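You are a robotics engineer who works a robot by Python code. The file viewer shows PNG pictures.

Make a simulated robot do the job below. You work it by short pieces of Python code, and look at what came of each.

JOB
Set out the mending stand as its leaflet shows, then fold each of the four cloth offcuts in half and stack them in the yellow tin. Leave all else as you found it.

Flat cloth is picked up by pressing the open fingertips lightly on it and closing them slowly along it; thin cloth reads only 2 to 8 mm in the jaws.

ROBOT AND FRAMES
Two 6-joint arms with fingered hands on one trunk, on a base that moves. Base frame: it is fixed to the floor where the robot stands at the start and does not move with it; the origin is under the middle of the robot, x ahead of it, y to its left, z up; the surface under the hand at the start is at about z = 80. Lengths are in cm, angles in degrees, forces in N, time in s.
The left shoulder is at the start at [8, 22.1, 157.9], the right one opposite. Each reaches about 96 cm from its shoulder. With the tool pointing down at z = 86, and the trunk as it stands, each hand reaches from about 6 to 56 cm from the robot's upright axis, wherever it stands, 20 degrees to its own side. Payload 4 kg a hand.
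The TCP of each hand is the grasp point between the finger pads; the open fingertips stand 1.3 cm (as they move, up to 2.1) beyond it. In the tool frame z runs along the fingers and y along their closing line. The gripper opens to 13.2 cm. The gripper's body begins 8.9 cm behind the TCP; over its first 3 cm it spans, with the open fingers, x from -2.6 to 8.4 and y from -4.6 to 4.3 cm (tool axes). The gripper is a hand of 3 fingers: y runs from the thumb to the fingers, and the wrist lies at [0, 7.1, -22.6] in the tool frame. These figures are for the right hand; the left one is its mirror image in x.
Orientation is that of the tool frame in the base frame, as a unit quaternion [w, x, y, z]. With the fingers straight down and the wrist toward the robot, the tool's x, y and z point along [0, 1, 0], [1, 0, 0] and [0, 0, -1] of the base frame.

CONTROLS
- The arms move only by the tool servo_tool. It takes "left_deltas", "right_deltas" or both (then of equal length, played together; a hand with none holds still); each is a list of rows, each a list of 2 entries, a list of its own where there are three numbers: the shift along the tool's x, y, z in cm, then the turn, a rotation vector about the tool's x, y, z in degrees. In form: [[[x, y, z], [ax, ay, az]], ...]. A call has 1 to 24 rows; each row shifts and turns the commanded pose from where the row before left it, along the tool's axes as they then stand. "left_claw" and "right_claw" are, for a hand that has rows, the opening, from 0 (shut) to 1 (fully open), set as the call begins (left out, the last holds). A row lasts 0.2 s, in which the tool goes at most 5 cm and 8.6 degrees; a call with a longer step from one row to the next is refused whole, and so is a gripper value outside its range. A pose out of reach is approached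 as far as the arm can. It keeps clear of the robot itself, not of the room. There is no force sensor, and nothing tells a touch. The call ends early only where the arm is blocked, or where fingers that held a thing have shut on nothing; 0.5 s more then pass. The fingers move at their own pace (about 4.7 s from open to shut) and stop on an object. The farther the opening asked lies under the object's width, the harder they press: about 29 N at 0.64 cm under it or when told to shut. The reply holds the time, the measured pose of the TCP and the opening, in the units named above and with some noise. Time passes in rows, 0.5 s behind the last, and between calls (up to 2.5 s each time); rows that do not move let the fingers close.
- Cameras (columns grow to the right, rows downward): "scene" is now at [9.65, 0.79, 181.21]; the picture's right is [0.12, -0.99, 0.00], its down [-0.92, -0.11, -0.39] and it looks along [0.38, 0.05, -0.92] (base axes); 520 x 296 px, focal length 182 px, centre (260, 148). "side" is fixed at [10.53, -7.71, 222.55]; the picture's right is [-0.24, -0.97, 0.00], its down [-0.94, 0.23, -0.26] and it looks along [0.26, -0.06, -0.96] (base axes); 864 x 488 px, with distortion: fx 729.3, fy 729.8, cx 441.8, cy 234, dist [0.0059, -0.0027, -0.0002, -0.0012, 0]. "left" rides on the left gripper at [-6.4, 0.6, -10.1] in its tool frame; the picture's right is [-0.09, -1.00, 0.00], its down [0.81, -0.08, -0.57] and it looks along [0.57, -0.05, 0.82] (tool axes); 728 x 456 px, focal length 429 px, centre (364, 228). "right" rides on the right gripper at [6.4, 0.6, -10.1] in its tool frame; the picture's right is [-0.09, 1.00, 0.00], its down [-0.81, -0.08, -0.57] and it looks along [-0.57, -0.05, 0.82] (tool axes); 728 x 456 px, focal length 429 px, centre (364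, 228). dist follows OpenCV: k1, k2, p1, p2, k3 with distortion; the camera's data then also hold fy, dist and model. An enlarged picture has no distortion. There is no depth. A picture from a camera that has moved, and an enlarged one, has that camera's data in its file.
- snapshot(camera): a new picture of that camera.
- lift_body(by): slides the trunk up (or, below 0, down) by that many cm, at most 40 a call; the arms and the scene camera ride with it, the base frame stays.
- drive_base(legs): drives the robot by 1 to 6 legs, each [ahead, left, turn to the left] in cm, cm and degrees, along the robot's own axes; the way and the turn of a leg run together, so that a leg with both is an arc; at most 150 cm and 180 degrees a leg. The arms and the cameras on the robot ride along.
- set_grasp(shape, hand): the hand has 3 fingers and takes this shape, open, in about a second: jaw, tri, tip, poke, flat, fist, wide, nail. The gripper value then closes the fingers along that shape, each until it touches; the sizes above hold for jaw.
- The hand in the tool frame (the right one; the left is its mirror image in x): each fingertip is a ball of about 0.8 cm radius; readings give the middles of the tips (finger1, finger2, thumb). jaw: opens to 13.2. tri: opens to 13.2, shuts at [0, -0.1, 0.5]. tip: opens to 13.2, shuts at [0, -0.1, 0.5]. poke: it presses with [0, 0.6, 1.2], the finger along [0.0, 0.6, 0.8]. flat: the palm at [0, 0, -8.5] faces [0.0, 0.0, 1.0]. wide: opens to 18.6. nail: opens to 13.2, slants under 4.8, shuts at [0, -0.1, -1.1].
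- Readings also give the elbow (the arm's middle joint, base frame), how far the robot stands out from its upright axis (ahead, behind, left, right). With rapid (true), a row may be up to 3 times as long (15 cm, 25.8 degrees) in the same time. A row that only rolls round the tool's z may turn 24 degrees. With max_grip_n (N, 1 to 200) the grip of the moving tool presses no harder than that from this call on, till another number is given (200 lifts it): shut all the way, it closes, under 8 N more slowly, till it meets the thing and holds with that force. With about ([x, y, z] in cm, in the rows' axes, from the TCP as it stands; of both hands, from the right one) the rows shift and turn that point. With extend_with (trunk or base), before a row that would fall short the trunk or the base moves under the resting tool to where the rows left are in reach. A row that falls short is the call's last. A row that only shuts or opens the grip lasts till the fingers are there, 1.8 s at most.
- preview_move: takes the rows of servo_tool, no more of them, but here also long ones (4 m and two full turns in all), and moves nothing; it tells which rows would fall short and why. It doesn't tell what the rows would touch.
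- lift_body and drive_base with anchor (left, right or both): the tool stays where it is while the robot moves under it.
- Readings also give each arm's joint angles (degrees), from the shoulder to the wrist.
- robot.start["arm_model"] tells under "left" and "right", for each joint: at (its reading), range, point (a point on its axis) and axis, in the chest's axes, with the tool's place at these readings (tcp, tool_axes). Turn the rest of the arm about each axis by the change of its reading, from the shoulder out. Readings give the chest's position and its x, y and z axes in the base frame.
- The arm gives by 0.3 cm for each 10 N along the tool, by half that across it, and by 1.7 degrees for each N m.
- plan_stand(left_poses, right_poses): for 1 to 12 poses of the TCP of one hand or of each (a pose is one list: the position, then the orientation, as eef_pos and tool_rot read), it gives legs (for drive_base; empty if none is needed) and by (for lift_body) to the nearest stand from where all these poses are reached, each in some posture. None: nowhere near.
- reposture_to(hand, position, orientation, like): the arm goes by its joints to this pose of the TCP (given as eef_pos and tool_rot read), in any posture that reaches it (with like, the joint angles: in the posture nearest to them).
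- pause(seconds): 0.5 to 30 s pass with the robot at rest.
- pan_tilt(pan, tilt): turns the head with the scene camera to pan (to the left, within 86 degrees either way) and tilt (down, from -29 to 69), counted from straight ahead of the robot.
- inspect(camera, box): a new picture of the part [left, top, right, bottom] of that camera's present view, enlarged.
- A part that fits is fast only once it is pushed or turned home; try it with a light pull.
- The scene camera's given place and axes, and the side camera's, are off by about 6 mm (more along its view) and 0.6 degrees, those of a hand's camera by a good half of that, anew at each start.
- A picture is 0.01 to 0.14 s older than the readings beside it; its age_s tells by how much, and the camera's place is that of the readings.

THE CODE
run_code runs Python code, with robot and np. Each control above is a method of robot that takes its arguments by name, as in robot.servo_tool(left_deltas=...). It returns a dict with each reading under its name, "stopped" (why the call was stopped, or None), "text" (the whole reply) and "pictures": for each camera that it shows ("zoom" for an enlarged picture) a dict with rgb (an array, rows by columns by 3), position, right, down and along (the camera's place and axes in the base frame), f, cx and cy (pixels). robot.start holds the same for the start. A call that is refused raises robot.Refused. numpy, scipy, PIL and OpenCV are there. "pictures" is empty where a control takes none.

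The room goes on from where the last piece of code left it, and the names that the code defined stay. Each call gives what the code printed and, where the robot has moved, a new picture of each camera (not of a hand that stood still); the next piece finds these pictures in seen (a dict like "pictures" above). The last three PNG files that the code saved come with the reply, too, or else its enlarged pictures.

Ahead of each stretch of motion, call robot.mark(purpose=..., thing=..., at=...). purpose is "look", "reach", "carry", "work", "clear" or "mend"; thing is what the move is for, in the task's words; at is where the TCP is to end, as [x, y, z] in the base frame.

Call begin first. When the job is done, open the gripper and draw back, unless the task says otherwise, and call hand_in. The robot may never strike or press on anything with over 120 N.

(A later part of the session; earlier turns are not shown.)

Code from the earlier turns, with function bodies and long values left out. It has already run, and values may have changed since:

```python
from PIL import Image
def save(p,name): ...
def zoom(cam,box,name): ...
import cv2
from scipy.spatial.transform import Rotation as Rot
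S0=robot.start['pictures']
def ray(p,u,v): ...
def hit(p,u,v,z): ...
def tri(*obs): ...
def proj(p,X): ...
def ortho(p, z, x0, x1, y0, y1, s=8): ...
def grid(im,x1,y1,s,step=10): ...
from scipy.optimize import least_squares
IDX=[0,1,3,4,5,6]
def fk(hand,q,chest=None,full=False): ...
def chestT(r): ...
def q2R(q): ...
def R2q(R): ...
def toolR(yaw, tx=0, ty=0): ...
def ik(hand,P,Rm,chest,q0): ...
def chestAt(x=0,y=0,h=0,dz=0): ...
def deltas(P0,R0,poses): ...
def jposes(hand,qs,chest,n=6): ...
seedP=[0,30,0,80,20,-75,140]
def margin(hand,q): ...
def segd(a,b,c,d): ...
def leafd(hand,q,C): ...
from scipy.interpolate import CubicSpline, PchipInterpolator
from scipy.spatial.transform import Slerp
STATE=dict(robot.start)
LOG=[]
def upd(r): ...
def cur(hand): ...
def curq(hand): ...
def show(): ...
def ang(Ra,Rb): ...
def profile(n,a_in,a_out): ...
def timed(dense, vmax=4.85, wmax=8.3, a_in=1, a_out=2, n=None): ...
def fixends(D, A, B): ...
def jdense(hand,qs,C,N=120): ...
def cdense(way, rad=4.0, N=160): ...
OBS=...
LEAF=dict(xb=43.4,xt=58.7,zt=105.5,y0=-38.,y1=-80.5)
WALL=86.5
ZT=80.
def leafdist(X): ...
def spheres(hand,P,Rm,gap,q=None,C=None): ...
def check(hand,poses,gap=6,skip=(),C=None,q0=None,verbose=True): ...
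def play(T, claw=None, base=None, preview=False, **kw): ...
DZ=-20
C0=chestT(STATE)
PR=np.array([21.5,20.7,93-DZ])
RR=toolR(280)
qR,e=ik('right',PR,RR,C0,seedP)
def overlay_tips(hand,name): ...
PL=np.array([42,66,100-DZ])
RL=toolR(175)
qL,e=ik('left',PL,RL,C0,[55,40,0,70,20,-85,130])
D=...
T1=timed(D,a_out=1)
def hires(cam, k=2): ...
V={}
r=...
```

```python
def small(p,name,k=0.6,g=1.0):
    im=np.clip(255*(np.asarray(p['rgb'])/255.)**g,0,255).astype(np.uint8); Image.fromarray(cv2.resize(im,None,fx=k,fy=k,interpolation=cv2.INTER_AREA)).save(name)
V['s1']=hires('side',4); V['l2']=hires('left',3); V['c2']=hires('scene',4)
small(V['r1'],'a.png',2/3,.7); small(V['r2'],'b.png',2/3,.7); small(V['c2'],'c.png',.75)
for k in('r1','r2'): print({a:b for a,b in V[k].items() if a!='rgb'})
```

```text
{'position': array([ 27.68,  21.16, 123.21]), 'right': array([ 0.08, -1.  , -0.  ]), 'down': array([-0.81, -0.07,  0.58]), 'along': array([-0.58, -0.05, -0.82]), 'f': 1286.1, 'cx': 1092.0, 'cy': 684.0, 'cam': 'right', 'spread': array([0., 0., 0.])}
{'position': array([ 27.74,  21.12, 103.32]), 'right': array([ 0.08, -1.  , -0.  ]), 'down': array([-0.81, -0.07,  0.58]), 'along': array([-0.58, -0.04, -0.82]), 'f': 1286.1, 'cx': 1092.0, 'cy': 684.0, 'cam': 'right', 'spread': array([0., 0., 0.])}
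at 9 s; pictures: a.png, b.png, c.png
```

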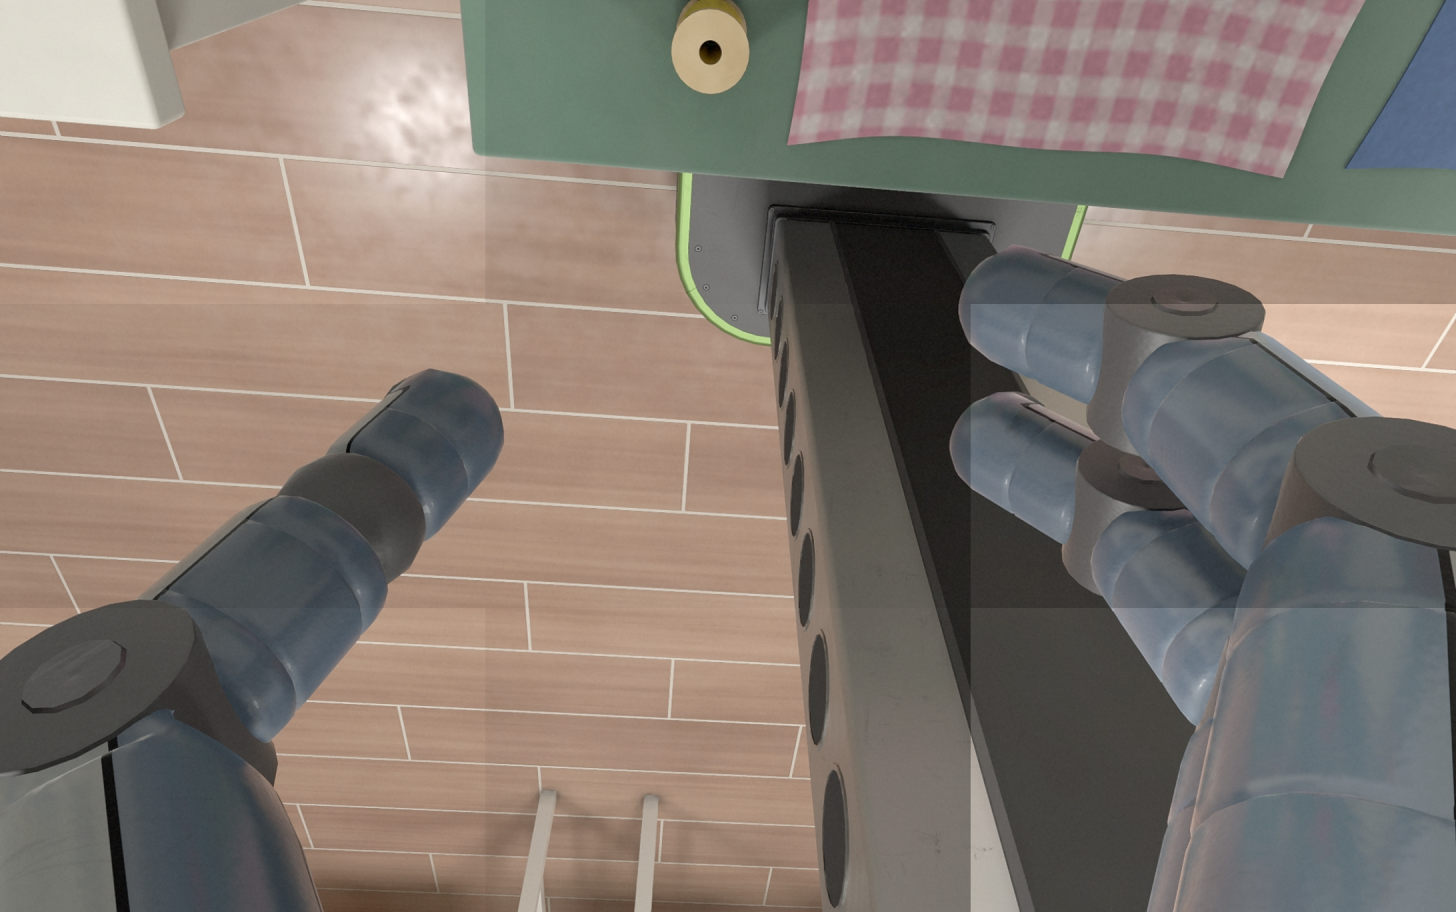

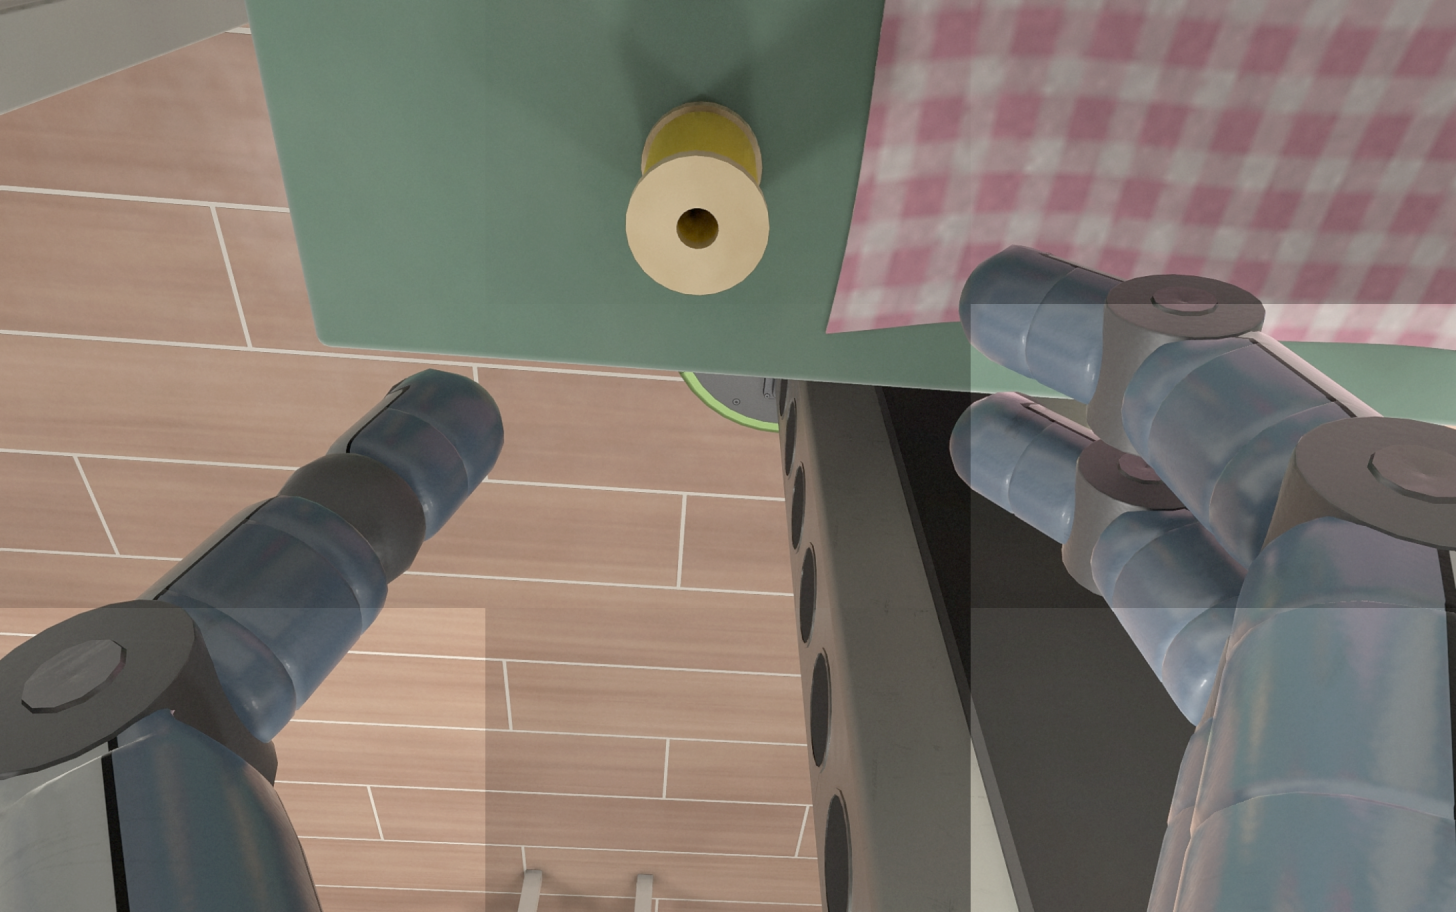

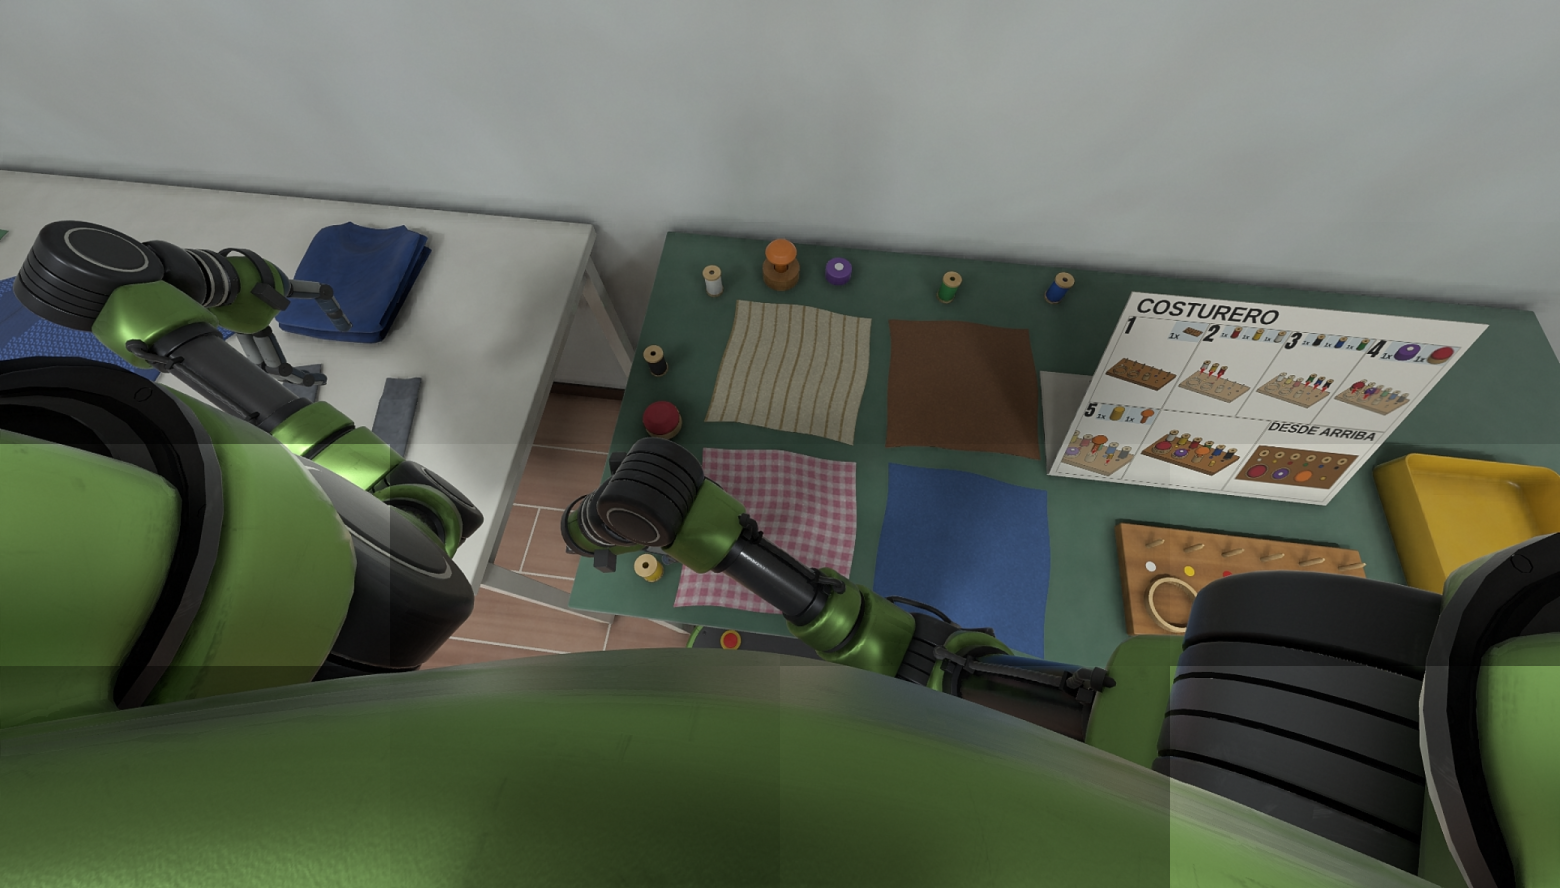

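```python
from scipy.ndimage import map_coordinates, gaussian_filter
def projN(p,X):
    d=np.asarray(X,float)-p['position']; z=d@p['along']
    return np.stack([p['cx']+p['f']*(d@p['right'])/z,p['cy']+p['f']*(d@p['down'])/z],-1)
def hitN(p,uv,z):
    uv=np.asarray(uv,float); d=((uv[:,0:1]-p['cx'])/p['f'])*p['right']+((uv[:,1:2]-p['cy'])/p['f'])*p['down']+p['along']
    return p['position']+d*((z-p['position'][2])/d[:,2:3])
def circ(c,r,n=72,a0=0,a1=360):
    t=np.radians(np.linspace(a0,a1,n,endpoint=(a1-a0)%360!=0)); return np.array(c,float)+r*np.stack([np.cos(t),np.sin(t),0*t],1)
def fitc(XY,r=None):
    c=XY.mean(0); r0=np.linalg.norm(XY-c,axis=1).mean()
    if r is None:
        s=least_squares(lambda x:np.linalg.norm(XY-x[:2],axis=1)-x[2],[*c,r0],loss='cauchy',f_scale=.02); return s.x[:2],s.x[2],s.fun
    s=least_squares(lambda x:np.linalg.norm(XY-x[:2],axis=1)-r,c,loss='cauchy',f_scale=.02); return s.x,r,s.fun
def edgecirc(p,c,r,w=.25,a0=0,a1=360,sign=0,iters=3,fixr=False,n=72):
    # edge of a level circle; gives centre, radius, edge pixels (in +0.5 convention)
    im=p.get('_g')
    if im is None: im=p['_g']=gaussian_filter(np.asarray(p['rgb']).astype(np.float32),(1.,1.,0))
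    c=np.array(c,float)
    for it in range(iters):
        ss=np.linspace(-w,w,61); UV=np.stack([projN(p,circ(c,r+s,n,a0,a1)) for s in ss],1)
        I=np.stack([map_coordinates(im[...,k],[UV[...,1]-.5,UV[...,0]-.5],order=1,mode='nearest') for k in range(3)],-1)
        G=np.gradient(I,axis=1); g=np.linalg.norm(G,axis=2) if sign==0 else np.maximum(0,sign*G.sum(2))
        j=np.clip(g.argmax(1),1,59); i=np.arange(len(j)); a,b,cc=g[i,j-1],g[i,j],g[i,j+1]; o=np.clip(.5*(a-cc)/(a-2*b+cc-1e-9),-1,1)
        uv=UV[i,j]+o[:,None]*(UV[i,j+1]-UV[i,j-1])/2; ok=b>.3*np.median(b)
        uv=uv[ok]; XY=hitN(p,uv,c[2])[:,:2]
        s=least_squares((lambda x:np.linalg.norm(XY-x[:2],axis=1)-(r if fixr else x[2])),[c[0],c[1],r],loss='cauchy',f_scale=max(.02,w/6))
        c[:2]=s.x[:2]; r=r if fixr else s.x[2]; w=max(w*.5,.08)
    good=np.abs(s.fun)<.05
    return c,r,uv[good],round(float(good.sum()/n),2)
def tr2(*obs):
    A=np.zeros((3,3));b=np.zeros(3);Rr=[]
    for p,uv in obs:
        o,d=ray(p,*uv);M=np.eye(3)-np.outer(d,d);A+=M;b+=M@o;Rr.append((o,M))
    X=np.linalg.solve(A,b); return X,[round(float(np.linalg.norm(M@(X-o))),2) for o,M in Rr]
r1,r2=V['r1'],V['r2']; m=1.5
X,e=tr2((r1,(710*m,52*m)),(r2,(697.5*m,228*m))); print('hole',X,e)
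for p in(r1,r2):
    for z in (84.5,85,85.5):
        c0=hit(p,*( (710*m,52*m) if p is r1 else (697.5*m,228*m)),z)
        c,r,uv,g=edgecirc(p,c0,1.65,sign=-1); c2,rr,uv,g2=edgecirc(p,c0,.47,w=.15,sign=1); print(z,c,round(r,3),g,c2,round(rr,3),g2)
print('pink corner',tr2((r1,(788.5*m,145*m)),(r2,(826*m,333*m))))
print('table corner',tr2((r1,(473*m,154*m)),(r2,(319*m,345*m))))
for u,v in((780,222),(832,224),(941,231),(992,234)):
    o,d=ray(r1,u*m,v*m); print([ (o+d*(z-o[2])/d[2]).round(1) for z in(25,30,35,40)])
print('col hole',tr2((r1,(807*m,578*m)),(r2,(821*m,708*m))),tr2((r1,(797*m,493*m)),(r2,(821*m,708*m))),tr2((r1,(797*m,493*m)),(r2,(808*m,594*m))))
```

```text
hole [20.88 21.36 84.93] [0.08, 0.08]
84.5 [20.79 21.43 84.5 ] 1.612 1.0 [20.79 21.42 84.5 ] 0.466 1.0
85 [20.88 21.42 85.  ] 1.591 1.0 [20.88 21.42 85.  ] 0.46 1.0
85.5 [20.97 21.42 85.5 ] 1.57 1.0 [20.97 21.42 85.5 ] 0.454 1.0
84.5 [20.71 21.29 84.5 ] 1.619 1.0 [20.7  21.29 84.5 ] 0.475 1.0
85 [20.89 21.29 85.  ] 1.576 1.0 [20.89 21.28 85.  ] 0.463 1.0
85.5 [21.08 21.28 85.5 ] 1.533 1.0 [21.08 21.28 85.5 ] 0.45 1.0
pink corner (array([16.22, 17.33, 80.26]), [0.03, 0.03])
table corner (array([14.27, 32.86, 79.67]), [0.08, 0.08])
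[array([-7.4, 12.4, 25. ]), array([-5.6, 12.8, 30. ]), array([-3.8, 13.3, 35. ]), array([-2. , 13.7, 40. ])]
[array([-7.1,  6.3, 25. ]), array([-5.3,  7. , 30. ]), array([-3.6,  7.8, 35. ]), array([-1.8,  8.5, 40. ])]
[array([-6.9, -6.7, 25. ]), array([-5.1, -5.3, 30. ]), array([-3.4, -3.9, 35. ]), array([-1.6, -2.4, 40. ])]
[array([ -6.8, -12.8,  25. ]), array([ -5. , -11.1,  30. ]), array([-3.2, -9.3, 35. ]), array([-1.5, -7.6, 40. ])]
col hole (array([-45.64,   5.37,  44.33]), [0.03, 0.03]) (array([-11.46,  12.76,  71.82]), [0.07, 0.07]) (array([-44.61,   5.73,  28.31]), [0.04, 0.04])
at 9 s; pictures: none, as the robot has not moved
```

```python
print(STATE['right_fingertips'])
def go(hand,way,rad=4,claw=None,vmax=4.85,a_in=1,a_out=2,tail=0,head=0,**kw):
    T=timed({hand:cdense([cur(hand)]+[(np.array(p,float),Rm) for p,Rm in way],rad)},vmax=vmax,a_in=a_in,a_out=a_out)
    T[hand]=[cur(hand)]*head+T[hand]+[T[hand][-1]]*tail
    return play(T,claw=None if claw is None else {hand:claw},**kw)
r=go('right',[([20.87,21.25,89],toolR(280)),([20.87,21.25,84.6],toolR(280))],claw=4.8/13.2,vmax=2.5); show(); print(STATE['right_fingertips'])
V['r3']=hires('right',2); p=V['r3']
c,rr,uv,g=edgecirc(p,[20.87,21.25,84.9],1.59,sign=-1); print(c,rr,g)
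c,rr,uv,g=edgecirc(p,c,.465,w=.15,sign=1); print(c,rr,g)
```

```text
[[1.25, 3.98, 0.55], [-1.17, 4.06, 0.48], [-0.01, -4.24, 0.38]]
left [ 41.69  65.91 100.12] yaw 174.9 z [ 0. -0. -1.] gap 6.54 q [  59.   28.   96.   36. -101.  130.]
right [20.79 21.22 84.51] yaw 280.1 z [ 0. -0. -1.] gap 4.67 q [-69.   2. 106.  20. -73. 149.]
t 10.7 chest [0.19, 0.27, 137.92] base [-0.0, 0.23, 0.2]
[[1.23, 3.2, 0.53], [-1.19, 3.23, 0.41], [0.02, -3.33, 0.37]]
[20.89 21.25 84.9 ] 1.5736490458439232 1.0
[20.89 21.24 84.9 ] 0.4621341821290944 1.0
at 11 s; pictures: scene, right, side, 169_zoom.png, 170_zoom.png, 171_zoom.png
```

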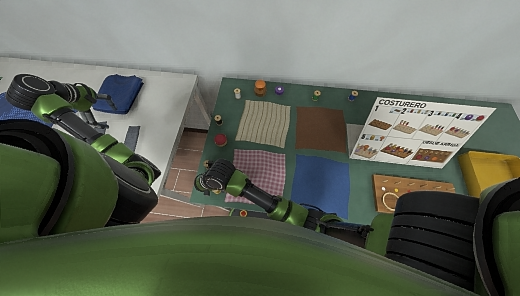

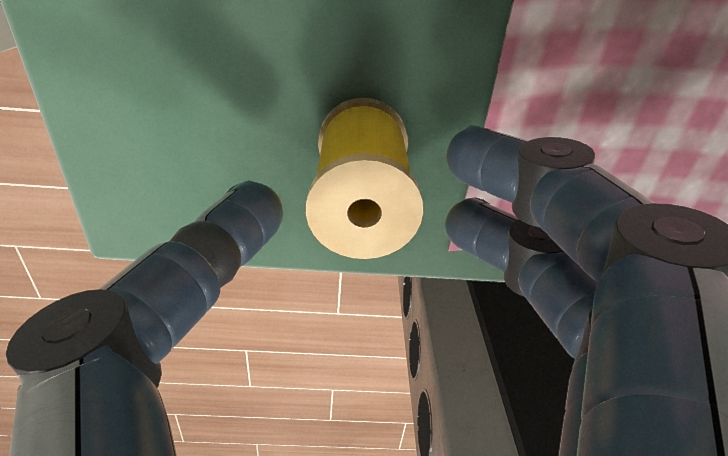

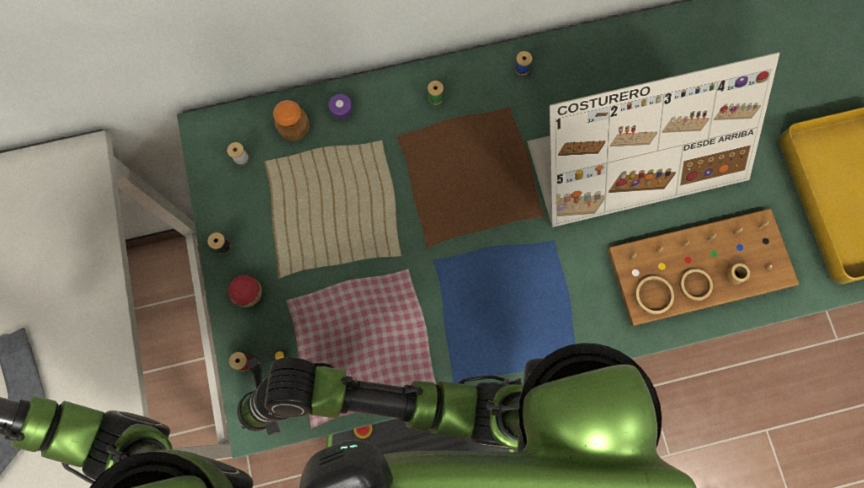

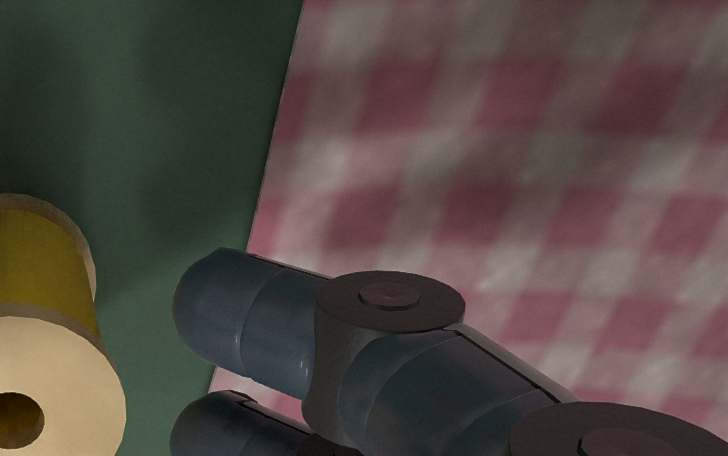

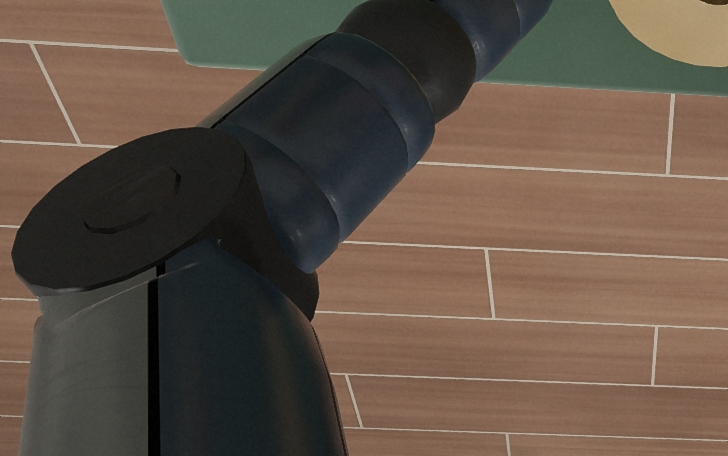

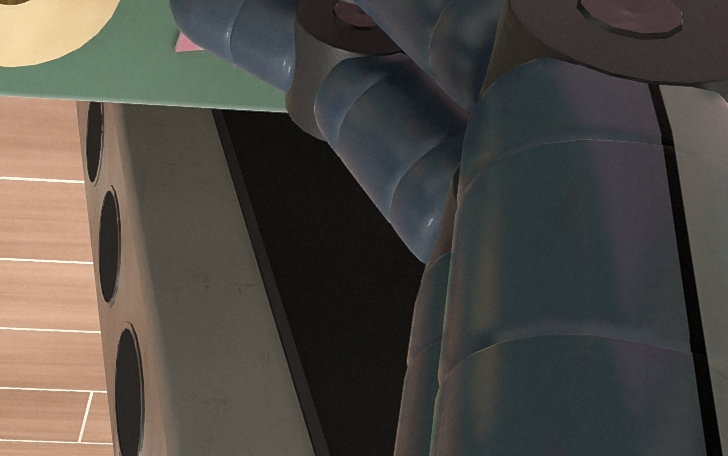

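```python
def crop(p,uv,hw=40,k=4,g=.7):
    u,v=int(round(uv[0])),int(round(uv[1])); im=np.pad(np.asarray(p['rgb']),((hw+200,hw+200),(hw+200,hw+200),(0,0)))[v+200:v+200+2*hw,u+200:u+200+2*hw]
    im=cv2.resize(np.clip(255*(im/255.)**g,0,255).astype(np.uint8),None,fx=k,fy=k,interpolation=cv2.INTER_CUBIC)
    cv2.drawMarker(im,(int((uv[0]-u+hw)*k),int((uv[1]-v+hw)*k)),(255,0,255),cv2.MARKER_CROSS,12,1); return im
def corner(p,uv,w=9):
    g=cv2.GaussianBlur(np.asarray(p['rgb']).astype(np.float32),(0,0),1.); a=g[...,0]-g[...,1]; b=g[...,2]-g[...,1]
    u,v=int(uv[0]),int(uv[1]); ch=a if a[v-w:v+w,u-w:u+w].std()>b[v-w:v+w,u-w:u+w].std() else b
    c=cv2.cornerSubPix(np.ascontiguousarray(ch),np.array([[[uv[0]-.5,uv[1]-.5]]],np.float32),(w,w),(-1,-1),(3,40,.01))[0,0]+.5
    return c
r0=V['r0']; s1=V['s1']; s0=V['s0']
pts=[(r0,(513*3,326*3),s1),(r0,(543*3,41*3),s1),(r0,(133*3,91*3),s1),(r0,(245*3,347*3),s1),(r0,(99*3,105*3),s1),(r0,(194*3,356*3),s1),(r0,(46*3,18*3),s1),(r1,(788.5*m,145*m),s0),(r1,(1284*m,178*m),s0)]
ims=[];ims2=[];PAIRS=[]
for p,uv,s in pts:
    c=corner(p,uv); X=hit(p,*c,80.15); u2=projN(s,X+[1.1,-1.2,0]); c2=corner(s,corner(s,u2,22),8)
    PAIRS.append((X,c2)); print(X,hit(s,*c2,80.15)-X); ims.append(crop(p,c,20)); ims2.append(crop(s,c2,20))
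Image.fromarray(np.vstack([np.hstack(ims),np.hstack(ims2)])).save('a.png')
```

```text
[ 70.85 -36.39  80.15] [ 1.29 -1.36  0.  ]
[ 69.99 -11.54  80.15] [ 1.21 -1.2   0.  ]
[ 44.81 -12.19  80.15] [ 1.11 -1.11  0.  ]
[ 45.71 -37.06  80.15] [ 1.06 -1.18  0.  ]
[ 42.34 -12.87  80.15] [ 1.09 -1.1   0.  ]
[ 40.59 -37.73  80.15] [ 2.16 -1.52  0.  ]
[41.77 -7.71 80.15] [ 1.05 -1.07  0.  ]
[16.16 17.41 80.15] [ 1.08 -1.43  0.  ]
[16.62 -7.45 80.15] [ 0.76 -1.96  0.  ]
at 11 s; pictures: a.png
```

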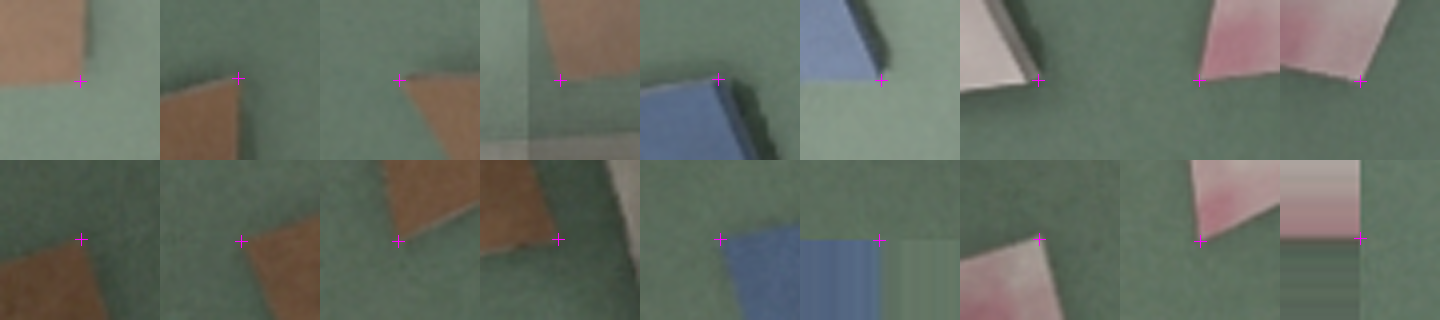

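```python
def hires(cam,k=2):
    p=robot.snapshot(camera=cam)['pictures'][cam]; H,W=p['rgb'].shape[:2]
    out=np.zeros((H*k,W*k,3),np.uint8); f=p['f']*k; cx=p['cx']*k; cy=p['cy']*k
    for i in range(k):
        for j in range(k):
            z=robot.inspect(camera=cam,box=[max(0,W*j/k-4),max(0,H*i/k-3),min(W,W*(j+1)/k+4),min(H,H*(i+1)/k+3)])['pictures']['zoom']
            s=f/z['f']; M=np.array([[s,0,cx-z['cx']*s+.5*s-.5],[0,s,cy-z['cy']*s+.5*s-.5]])
            w=cv2.warpAffine(np.asarray(z['rgb']).astype(np.uint8),M,(W*k,H*k),flags=cv2.INTER_LINEAR,borderMode=cv2.BORDER_REPLICATE)
            out[H*i:H*(i+1),W*j:W*(j+1)]=w[H*i:H*(i+1),W*j:W*(j+1)]
    A=np.array([z['right'],z['down'],z['along']]);U,_,Vt=np.linalg.svd(A);A=U@Vt
    return dict(rgb=out,position=np.array(z['position']),right=A[0],down=A[1],along=A[2],f=f,cx=cx,cy=cy,cam=cam)
def corr(p,x):
    # x: shift (3) and turn (3, deg) in the camera's own axes
    A=np.array([p['right'],p['down'],p['along']]).T; q=dict(p); q['position']=np.array(p['position'])+A@x[:3]
    B=A@Rot.from_rotvec(np.radians(x[3:6])).as_matrix(); q['right'],q['down'],q['along']=B.T; return q
use=[PAIRS[i] for i in(0,1,2,3,4,6,7)]
cy_,ry_,uvy,g=edgecirc(s0,[22,20,84.87],1.58,w=.5,sign=-1); print(cy_,ry_,g)
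use.append((np.array([20.88,21.26,84.87]),projN(s0,cy_)))
def f(x):
    q=corr(s1,x); return np.r_[np.concatenate([(hit(q,*uv,X[2])-X)[:2]/.08 for X,uv in use]),x[:3]/[.4,.4,.8],x[3:]/.45]
sol=least_squares(f,np.zeros(6)); XS=sol.x; print(XS,(sol.fun[:-6]*.08).round(2))
def szoom(c,half=8,cam='side'):
    p=corr(S0['side'],XS); u,v=proj(p,c); hw=max(72,half*729/np.linalg.norm(np.array(c)-p['position'])); hh=hw*488/864
    u=np.clip(u,hw,864-hw);v=np.clip(v,hh,488-hh)
    return corr(robot.inspect(camera='side',box=[float(u-hw),float(v-hh),float(u+hw),float(v+hh)])['pictures']['zoom'],XS)
zs=szoom([28,-64,81.5],23); 
im=ortho(zs,81.5,17,40,-84,-44,s=30); Image.fromarray(grid(np.clip(255*(im/255.)**.7,0,255).astype(np.uint8),40,-44,30,2)).save('a.png')
```

```text
[21.9  20.04 84.87] 1.5945140854380766 1.0
[-0.02 -0.21 -0.33 -0.59 -0.33  0.08] [ 0.03 -0.1   0.04 -0.02  0.02  0.06 -0.08  0.03  0.01  0.07 -0.02  0.11 -0.   -0.17 -0.    0.01]
at 11 s; pictures: a.png
```

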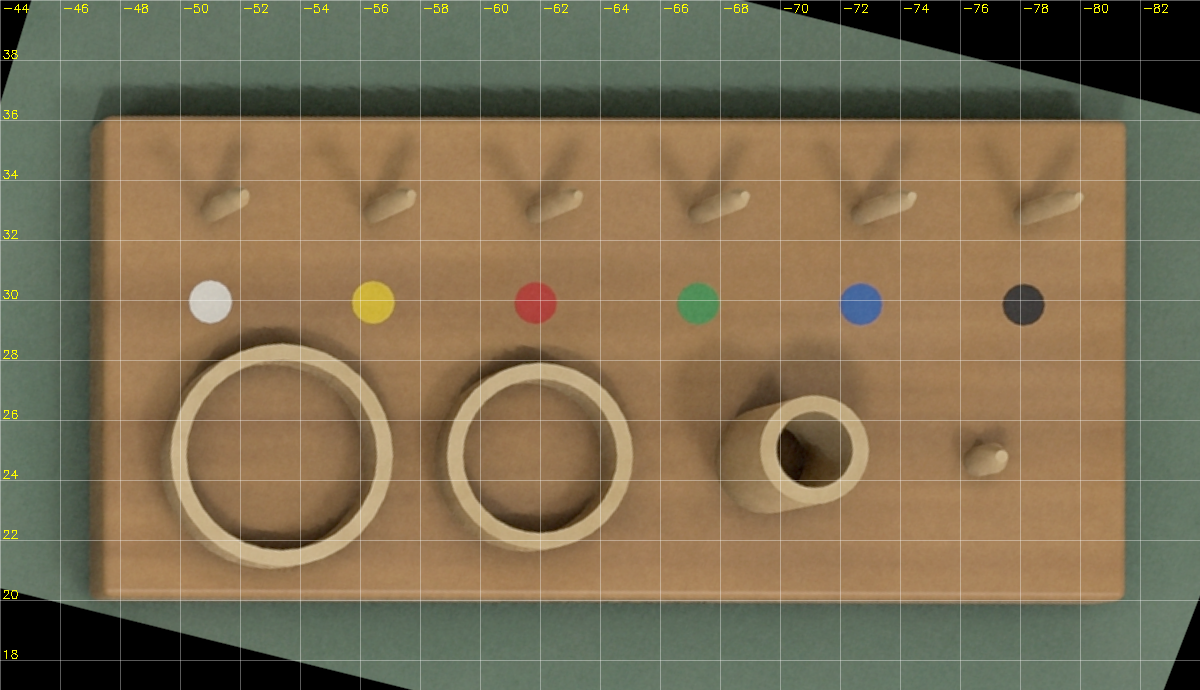

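```python
def blank(): Image.new('RGB',(8,8)).save('a.png')
def grip(hand,P=None,Rm=None,n=10,**kw):
    P0,R0=cur(hand); P=P0 if P is None else np.array(P,float); Rm=R0 if Rm is None else Rm
    r=play({hand:[(P,Rm)]*kw.pop('rows',4)},claw={hand:0},max_grip_n=n); return r
def shoulder(hand='right'):
    return (chestT(STATE)@np.array([7.4,-22.16 if hand=='right' else 22,0,1]))[:3]
def yawof(Rm): return np.degrees(np.arctan2(Rm[1,1],Rm[0,1]))%360
def arcway(A,ya,B,yb,zmid,rmid=None,n=7,tya=0,tyb=0):
    # way points on an arc about the right shoulder, between (not at) A and B
    S=shoulder()[:2]; a=np.array(A[:2])-S;b=np.array(B[:2])-S; ra,rb=np.linalg.norm(a),np.linalg.norm(b); ta,tb=np.arctan2(a[1],a[0]),np.arctan2(b[1],b[0]); out=[]
    for t in np.linspace(0,1,n+2)[1:-1]:
        rr=ra*(1-t)+rb*t
        if rmid is not None: rr+=(rmid-(ra+rb)/2)*4*t*(1-t)
        th=ta*(1-t)+tb*t; z=A[2]*(1-t)+B[2]*t+(zmid-(A[2]+B[2])/2)*4*t*(1-t)
        out.append((np.r_[S+rr*np.array([np.cos(th),np.sin(th)]),z],toolR(ya*(1-t)+yb*t,0,tya*(1-t)+tyb*t)))
    return out
r=grip('right',[20.88,21.25,84.05],toolR(280),n=10); show(); print(STATE['right_fingertips'])
PEG={n:np.array([32.97-.015*i,-51.0-5.42*i]) for i,n in enumerate(['white','yellow','red','green','blue','black'])}
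A=np.r_[cur('right')[0][:2],90.5];B=np.r_[PEG['yellow'],96]
way=[cur('right'),(A,toolR(280))]+arcway(A,280,B,180,94,36)+[(B,toolR(180))]
T={'right':timed({'right':cdense(way,5)})['right']}
check('right',T['right'],gap=3,skip=('yellow',)); print(np.array([p[0] for p in T['right']]).T.round(0)); play(T,preview=True); blank()
```

```text
left [ 41.69  65.91 100.11] yaw 174.9 z [ 0. -0. -1.] gap 6.54 q [  59.   28.   96.   36. -101.  130.]
right [20.89 21.2  84.04] yaw 280.0 z [ 0. -0. -1.] gap 2.32 q [-69.   2. 105.  20. -72. 149.]
t 12.1 chest [0.2, 0.27, 137.91] base [-0.0, 0.23, 0.2]
[[1.17, 2.31, 0.62], [-1.19, 1.98, 0.51], [0.0, -1.94, 0.35]]
right 21 rows; joint margin (np.float64(12.8), 19, [60.0, 7.0, 119.0, 35.0, -102.0, 133.0]) max step 8 end q [  62.    8.  118.   35. -102.  133.] near: {}
[[ 21.  23.  26.  29.  32.  35.  37.  39.  41.  42.  43.  43.  43.  43.  42.  41.  40.  38.  35.  34.  33.]
 [ 21.  20.  16.  13.  10.   6.   2.  -3.  -7. -12. -16. -21. -26. -30. -35. -40. -44. -48. -52. -55. -56.]
 [ 86.  90.  91.  91.  92.  92.  93.  93.  93.  94.  94.  94.  95.  95.  95.  95.  96.  96.  96.  96.  96.]]
['every row is in reach']
at 12 s; pictures: scene, right, side, a.png
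```

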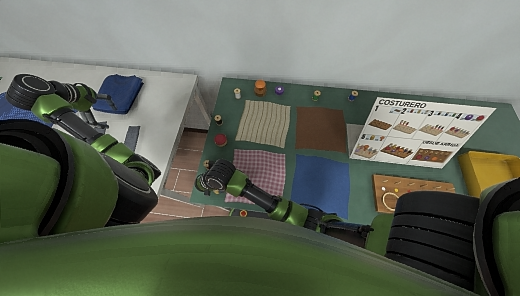

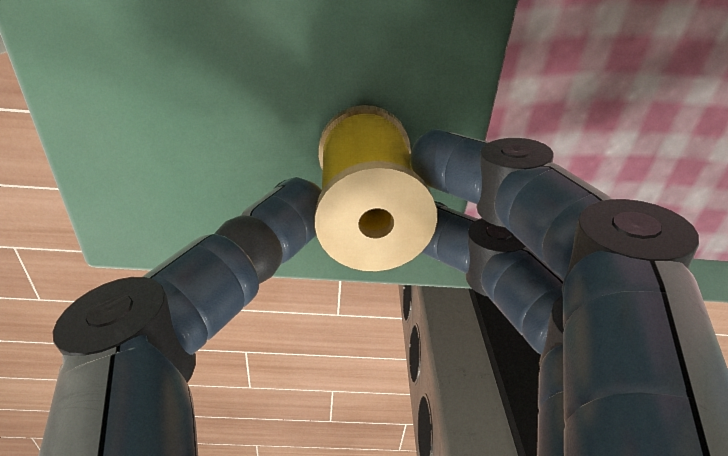

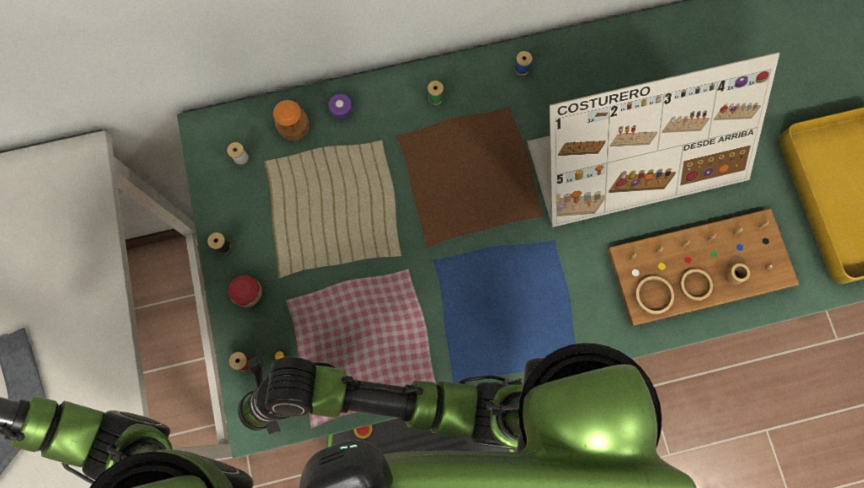

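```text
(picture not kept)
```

```python
p=V['r3']
for z in(79.8,80.0,80.2):
    c,rr,uv,g=edgecirc(p,[20.89,21.25,z],1.575,w=.2,a0=-45,a1=65,fixr=True); print(z,c,g)
robot.mark(purpose='carry',thing='yellow spool',at=[*PEG['yellow'].tolist(),85.9])
r=play(T); show()
V['r4']=hires('right',3); small(V['r4'],'a.png',2/3,.7)
```

```text
79.8 [20.78 21.27 79.8 ] 1.0
80.0 [20.85 21.27 80.  ] 1.0
80.2 [20.91 21.27 80.2 ] 1.0
left [ 41.68  65.87 100.18] yaw 174.9 z [ 0.  0. -1.] gap 6.54 q [  59.   28.   96.   36. -101.  130.]
right [ 32.94 -56.44  95.85] yaw 180.2 z [-0.  0. -1.] gap 2.2 q [  63.    8.  118.   36. -103.  133.]
t 17.7 chest [0.22, 0.06, 137.92] base [-0.0, 0.23, 0.2]
at 18 s; pictures: scene, right, side, a.png
```

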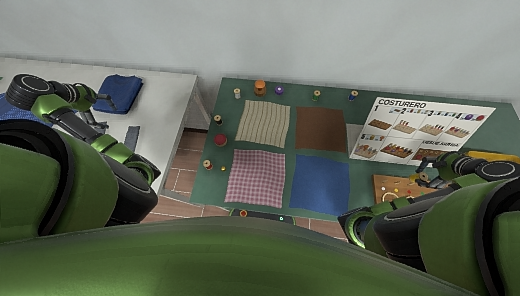

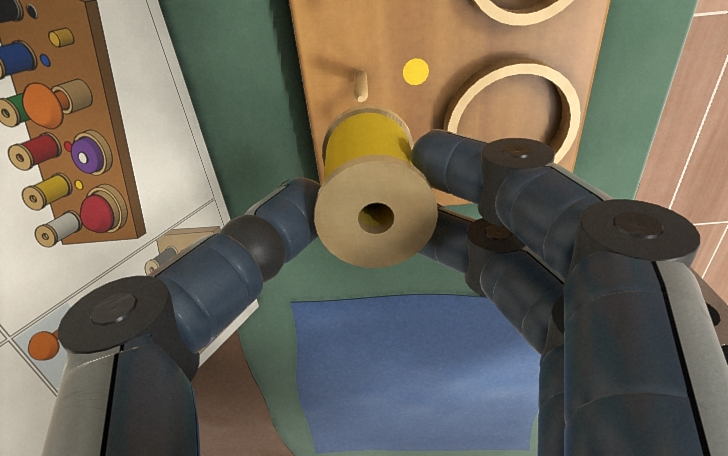

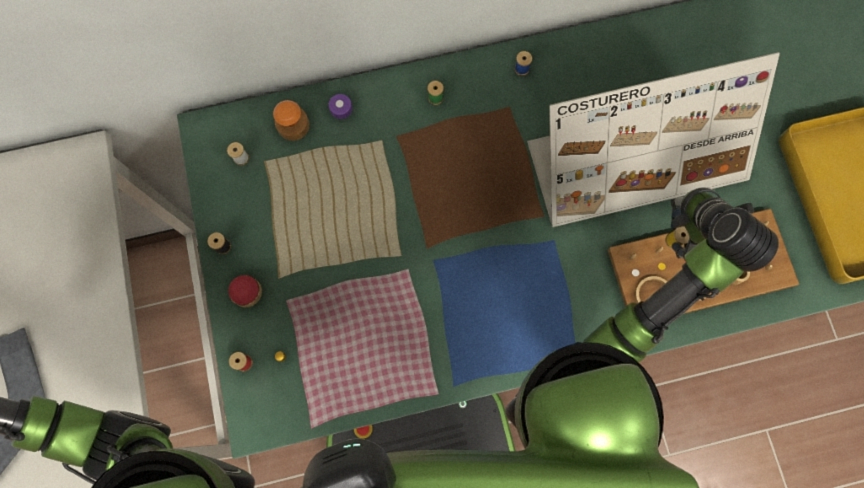

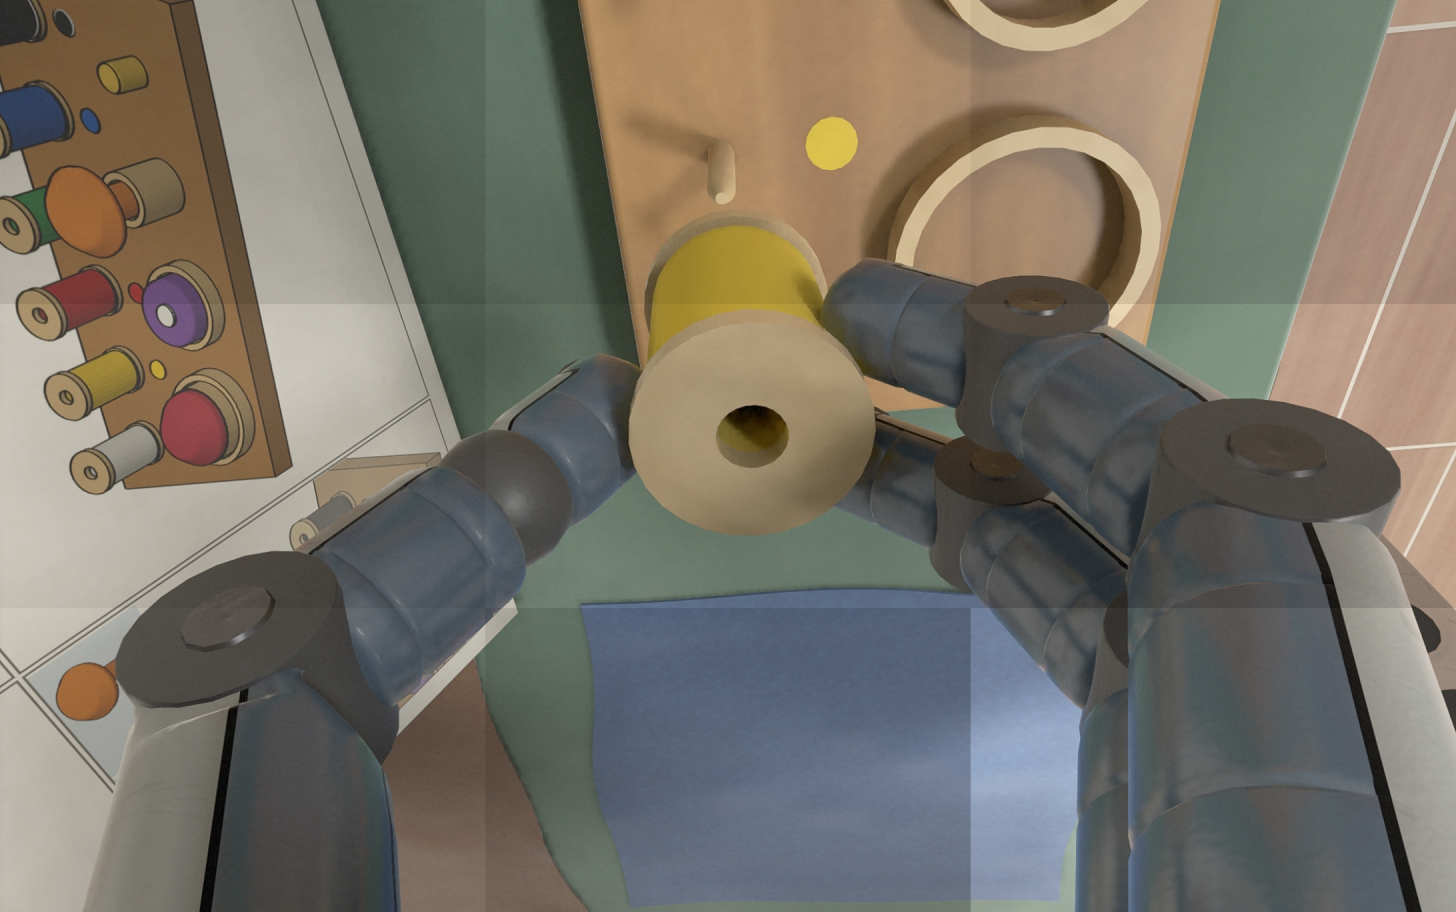

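```python
r4=V['r4']; r3=V['r3']
OB=[]  # (name, view, uv, sigma in px)
def raw(p): return p.get('_raw',p)
def addc(name,p,c,r,sig=None,**kw):
    c,rr,uv,g=edgecirc(p,c,r,**kw); OB.append((name,raw(p),projN(p,c),sig or p['f']/1300)); print(name,p.get('cam'),c,round(rr,3),g); return c,rr
def corr2(p,x):
    q=corr(p,x); q['_raw']=p; return q
def szoom(c,half=8):
    p=corr(S0['side'],XS); u,v=proj(p,c); hw=max(72,half*729/np.linalg.norm(np.array(c)-p['position'])); hh=hw*488/864
    u=np.clip(u,hw,864-hw);v=np.clip(v,hh,488-hh)
    z=dict(robot.inspect(camera='side',box=[float(u-hw),float(v-hh),float(u+hw),float(v+hh)])['pictures']['zoom']); z['cam']='side'
    return corr2(z,XS)
zs['_raw']=dict(zs,**{k:np.array(S0['side'][k]) for k in('position','right','down','along')},cam='side')
for i,(p,uv,s) in enumerate(pts):
    if i in(5,8): continue
    OB.append(('k%d'%i,p,corner(p,uv),1.5)); OB.append(('k%d'%i,s,PAIRS[i][1],1.5))
OB.append(('k5',r0,corner(r0,pts[5][1]),1.5))
OB.append(('k7',r2,corner(r2,(826*m,333*m)),1.5))
OB.append(('k5',r4,corner(r4,(581*m,604*m)),2.5)); OB.append(('k4',r4,corner(r4,(630*m,906*m)),2.5))
for p in(r1,r2,r3): addc('ytop',p,[20.88,21.3,84.87],1.58,sign=-1)
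OB.append(('ytop',s0,projN(s0,cy_),1.5))
addc('ydot',r4,hit(r4,832*m,143*m,81.7),.7); addc('ydot',zs,[29.93,-56.35,81.7],.7,sig=.7)
addc('ringA',r4,hit(r4,1027*m,245*m,82.9),3.15,a0=150,a1=370,sign=1); addc('ringA',zs,[24.7,-52.95,82.9],3.15,sig=.7,sign=1)
OB.append(('ytip',r4,np.array([721*m,198.5*m]),1.5)); OB.append(('ytip',raw(zs),projN(zs,[(40-195/30),-44-412/30,81.5]),1.))
XR=np.zeros(6); XL=np.zeros(6); LM={}
def ba(verbose=True):
    global XR,XS,XL,LM
    names=sorted(set(o[0] for o in OB)); X0=[]
    cx_=lambda p,xr,xs,xl:{'right':xr,'side':xs,'left':xl}[p['cam']]
    for n in names:
        os_=[(corr(o[1],cx_(o[1],XR,XS,XL)),o[2]) for o in OB if o[0]==n]
        X0.append(LM[n] if n in LM else (hit(os_[0][0],*os_[0][1],80.15) if n[0]=='k' else tr2(*os_)[0]))
    views={id(o[1]):o[1] for o in OB}; hv=[k for k in views if views[k]['cam']!='side']
    def f(x):
        xr,xs,xl=x[:6],x[6:12],x[12:18]; Pn=x[18:18+3*len(names)].reshape(-1,3); ev=x[18+3*len(names):].reshape(-1,6)
        cv={k:corr(p,cx_(p,xr,xs,xl)+(ev[hv.index(k)] if k in hv else 0)) for k,p in views.items()}
        res=[(projN(cv[id(p)],Pn[names.index(n)])-uv)/sg for n,p,uv,sg in OB]
        ks=[Pn[i,2] for i,n in enumerate(names) if n[0]=='k']
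        return np.r_[np.concatenate(res),xr[:3]/.22,xr[3:]/.25,xl[:3]/.22,xl[3:]/.25,xs[:3]/[.4,.4,.8],xs[3:]/.45,(ev/[.05,.05,.05,.08,.08,.08]).ravel(),(ks-np.mean(ks))/.1]
    s=least_squares(f,np.r_[XR,XS,XL,np.ravel(X0),np.zeros(6*len(hv))],loss='soft_l1',f_scale=2)
    XR,XS,XL=s.x[:6],s.x[6:12],s.x[12:18]; LM={n:s.x[18+3*i:21+3*i] for i,n in enumerate(names)}
    sd=np.sqrt(np.diag(np.linalg.inv(s.jac.T@s.jac)))
    if verbose:
        print('XR',XR,'+-',sd[:6]);print('XS',XS);print({n:v.round(2).tolist() for n,v in LM.items()}); print('worst',sorted([(round(float(np.linalg.norm(s.fun[2*i:2*i+2])),1),o[0],o[1]['cam']) for i,o in enumerate(OB)])[-4:])
ba()
```

```text
ytop right [20.85 21.42 84.87] 1.597 1.0
ytop right [20.84 21.29 84.87] 1.587 1.0
ytop right [20.88 21.24 84.87] 1.579 1.0
ydot right [ 30.01 -56.03  81.7 ] 0.709 1.0
ydot None [ 29.87 -56.37  81.7 ] 0.697 1.0
ringA right [ 24.73 -52.6   82.9 ] 3.173 0.93
ringA None [ 24.67 -52.94  82.9 ] 3.134 1.0
XR [ 0.03 -0.06 -0.03 -0.01  0.15  0.16] +- [0.09 0.14 0.18 0.13 0.13 0.12]
XS [-0.09  0.07 -0.25 -0.45 -0.31 -0.02]
{'k0': [71.02, -36.5, 80.06], 'k1': [70.16, -11.53, 80.03], 'k2': [44.91, -12.14, 80.05], 'k3': [45.78, -37.07, 80.04], 'k4': [42.44, -12.82, 80.04], 'k5': [40.67, -37.71, 80.04], 'k6': [41.86, -7.65, 80.02], 'k7': [16.19, 17.17, 80.05], 'ringA': [24.76, -52.83, 83.34], 'ydot': [29.95, -56.22, 82.21], 'ytip': [32.94, -56.23, 85.8], 'ytop': [20.9, 21.2, 84.8]}
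worst [(0.2, 'k2', 'side'), (0.2, 'ytop', 'right'), (0.3, 'k0', 'side'), (0.3, 'k6', 'side')]
at 18 s; pictures: none, as the robot has not moved
```

```python
def edges3(p,X,Nn,w,sign=0):
    im=p.get('_g')
    if im is None: im=p['_g']=gaussian_filter(np.asarray(p['rgb']).astype(np.float32),(1.,1.,0))
    ss=np.linspace(-w,w,41); UV=np.stack([projN(p,X+Nn*s) for s in ss],1)
    I=np.stack([map_coordinates(im[...,k],[UV[...,1]-.5,UV[...,0]-.5],order=1,mode='nearest') for k in range(3)],-1)
    G=np.gradient(I,axis=1); g=np.linalg.norm(G,axis=2) if sign==0 else np.maximum(0,sign*G.sum(2))
    j=g.argmax(1); i=np.arange(len(j)); ok=(j>0)&(j<40); return UV[i,j][ok]
def fitcyl(p,top,rings,tilt=(0,0),name='a.png',ws=(.3,.15,.08),sz=.3,st=8):
    # rings: (depth under the top, radius, a0, a1 (deg, 0 = toward the camera), sign)
    top=np.array(top,float); x=np.r_[top,tilt]; d=p['position']-top; h0=np.degrees(np.arctan2(d[1],d[0]))
    def frame(x): return Rot.from_rotvec(np.radians([x[3],x[4],0])).as_matrix()
    def ringpts(x,g,n=50):
        t=np.radians(h0+np.linspace(g[2],g[3],n)); F=frame(x); Nn=np.stack([np.cos(t),np.sin(t),0*t],1)@F.T
        return x[:3]-g[0]*F[:,2]+g[1]*Nn,Nn
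    for w in ws:
        E=[edges3(p,*ringpts(x,g),min(w,g[1]*.5),g[4]) for g in rings]
        def f(y):
            F=frame(y);res=[]
            for g,uv in zip(rings,E):
                dd=((uv[:,0:1]-p['cx'])/p['f'])*p['right']+((uv[:,1:2]-p['cy'])/p['f'])*p['down']+p['along']
                c=y[:3]-g[0]*F[:,2]; t=((c-p['position'])@F[:,2])/(dd@F[:,2]); res.append((np.linalg.norm(p['position']+dd*t[:,None]-c,axis=1)-g[1])/.02)
            return np.r_[np.concatenate(res),(y[2]-top[2])/sz,(y[3:]-tilt)/st]
        s=least_squares(f,x,loss='cauchy',f_scale=max(1,w/.06)); x=s.x
    im=np.clip(255*(np.asarray(p['rgb'])/255.)**.7,0,255).astype(np.uint8); allp=[]
    for g in rings:
        q=projN(p,ringpts(x,g,24)[0]); allp.append(q)
        for u,v in q: cv2.circle(im,(int(u),int(v)),2,(255,0,255),-1)
    q=np.vstack(allp); lo=np.maximum(0,q.min(0)-120).astype(int); hi=(q.max(0)+120).astype(int)
    Image.fromarray(im[lo[1]:hi[1],lo[0]:hi[0]]).save(name)
    print('top',x[:3],'tilt',x[3:],'inliers %.2f'%np.mean(np.abs(s.fun[:-3])<2))
    return x[:3],frame(x)[:,2]
SPOOL=[(0,.467,0,353,1),(0,1.585,80,280,0),(4.76,1.585,-65,65,0)]
def tcp_of(p,hand='right'):
    # the hand's pose that goes with a picture's told camera place
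    A=np.array([p['right'],p['down'],p['along']]).T; Rm=A@CAMR[hand].T; return p['position']-Rm@CAMP[hand],Rm
CAMR={};CAMP={}
for h,key in(('right','r0'),('left','l0')):
    p=S0[h]; P_,R_=np.array(robot.start[h+'_eef_pos']),q2R(robot.start[h+'_tool_rot'])
    CAMR[h]=R_.T@np.array([p['right'],p['down'],p['along']]).T; CAMP[h]=R_.T@(p['position']-P_); print(h,CAMP[h],CAMR[h].round(3))
print(tcp_of(r4)[0],cur('right')[0])
P,Rm=cur('right'); p=corr2(r4,XR)
top,ax=fitcyl(p,P+Rm@[0,.3,-.75],SPOOL); bot=top-4.76*ax
print('top in tool',Rm.T@(top-P),'bottom in tool',Rm.T@(bot-P),'bottom',bot)
```

```text
right [  6.45   0.56 -10.06] [[-0.09 -0.81 -0.57]
 [ 1.   -0.07 -0.05]
 [ 0.   -0.57  0.82]]
left [ -6.49   0.62 -10.14] [[-0.09  0.81  0.57]
 [-1.   -0.08 -0.05]
 [ 0.   -0.57  0.82]]
[ 32.85 -56.38  95.86] [ 32.94 -56.44  95.85]
top [ 32.49 -56.65  96.57] tilt [ 6.43 -1.76] inliers 0.97
top in tool [ 0.21  0.45 -0.72] bottom in tool [-0.31  0.29  4.01] bottom [ 32.64 -56.12  91.84]
at 18 s; pictures: a.png
```

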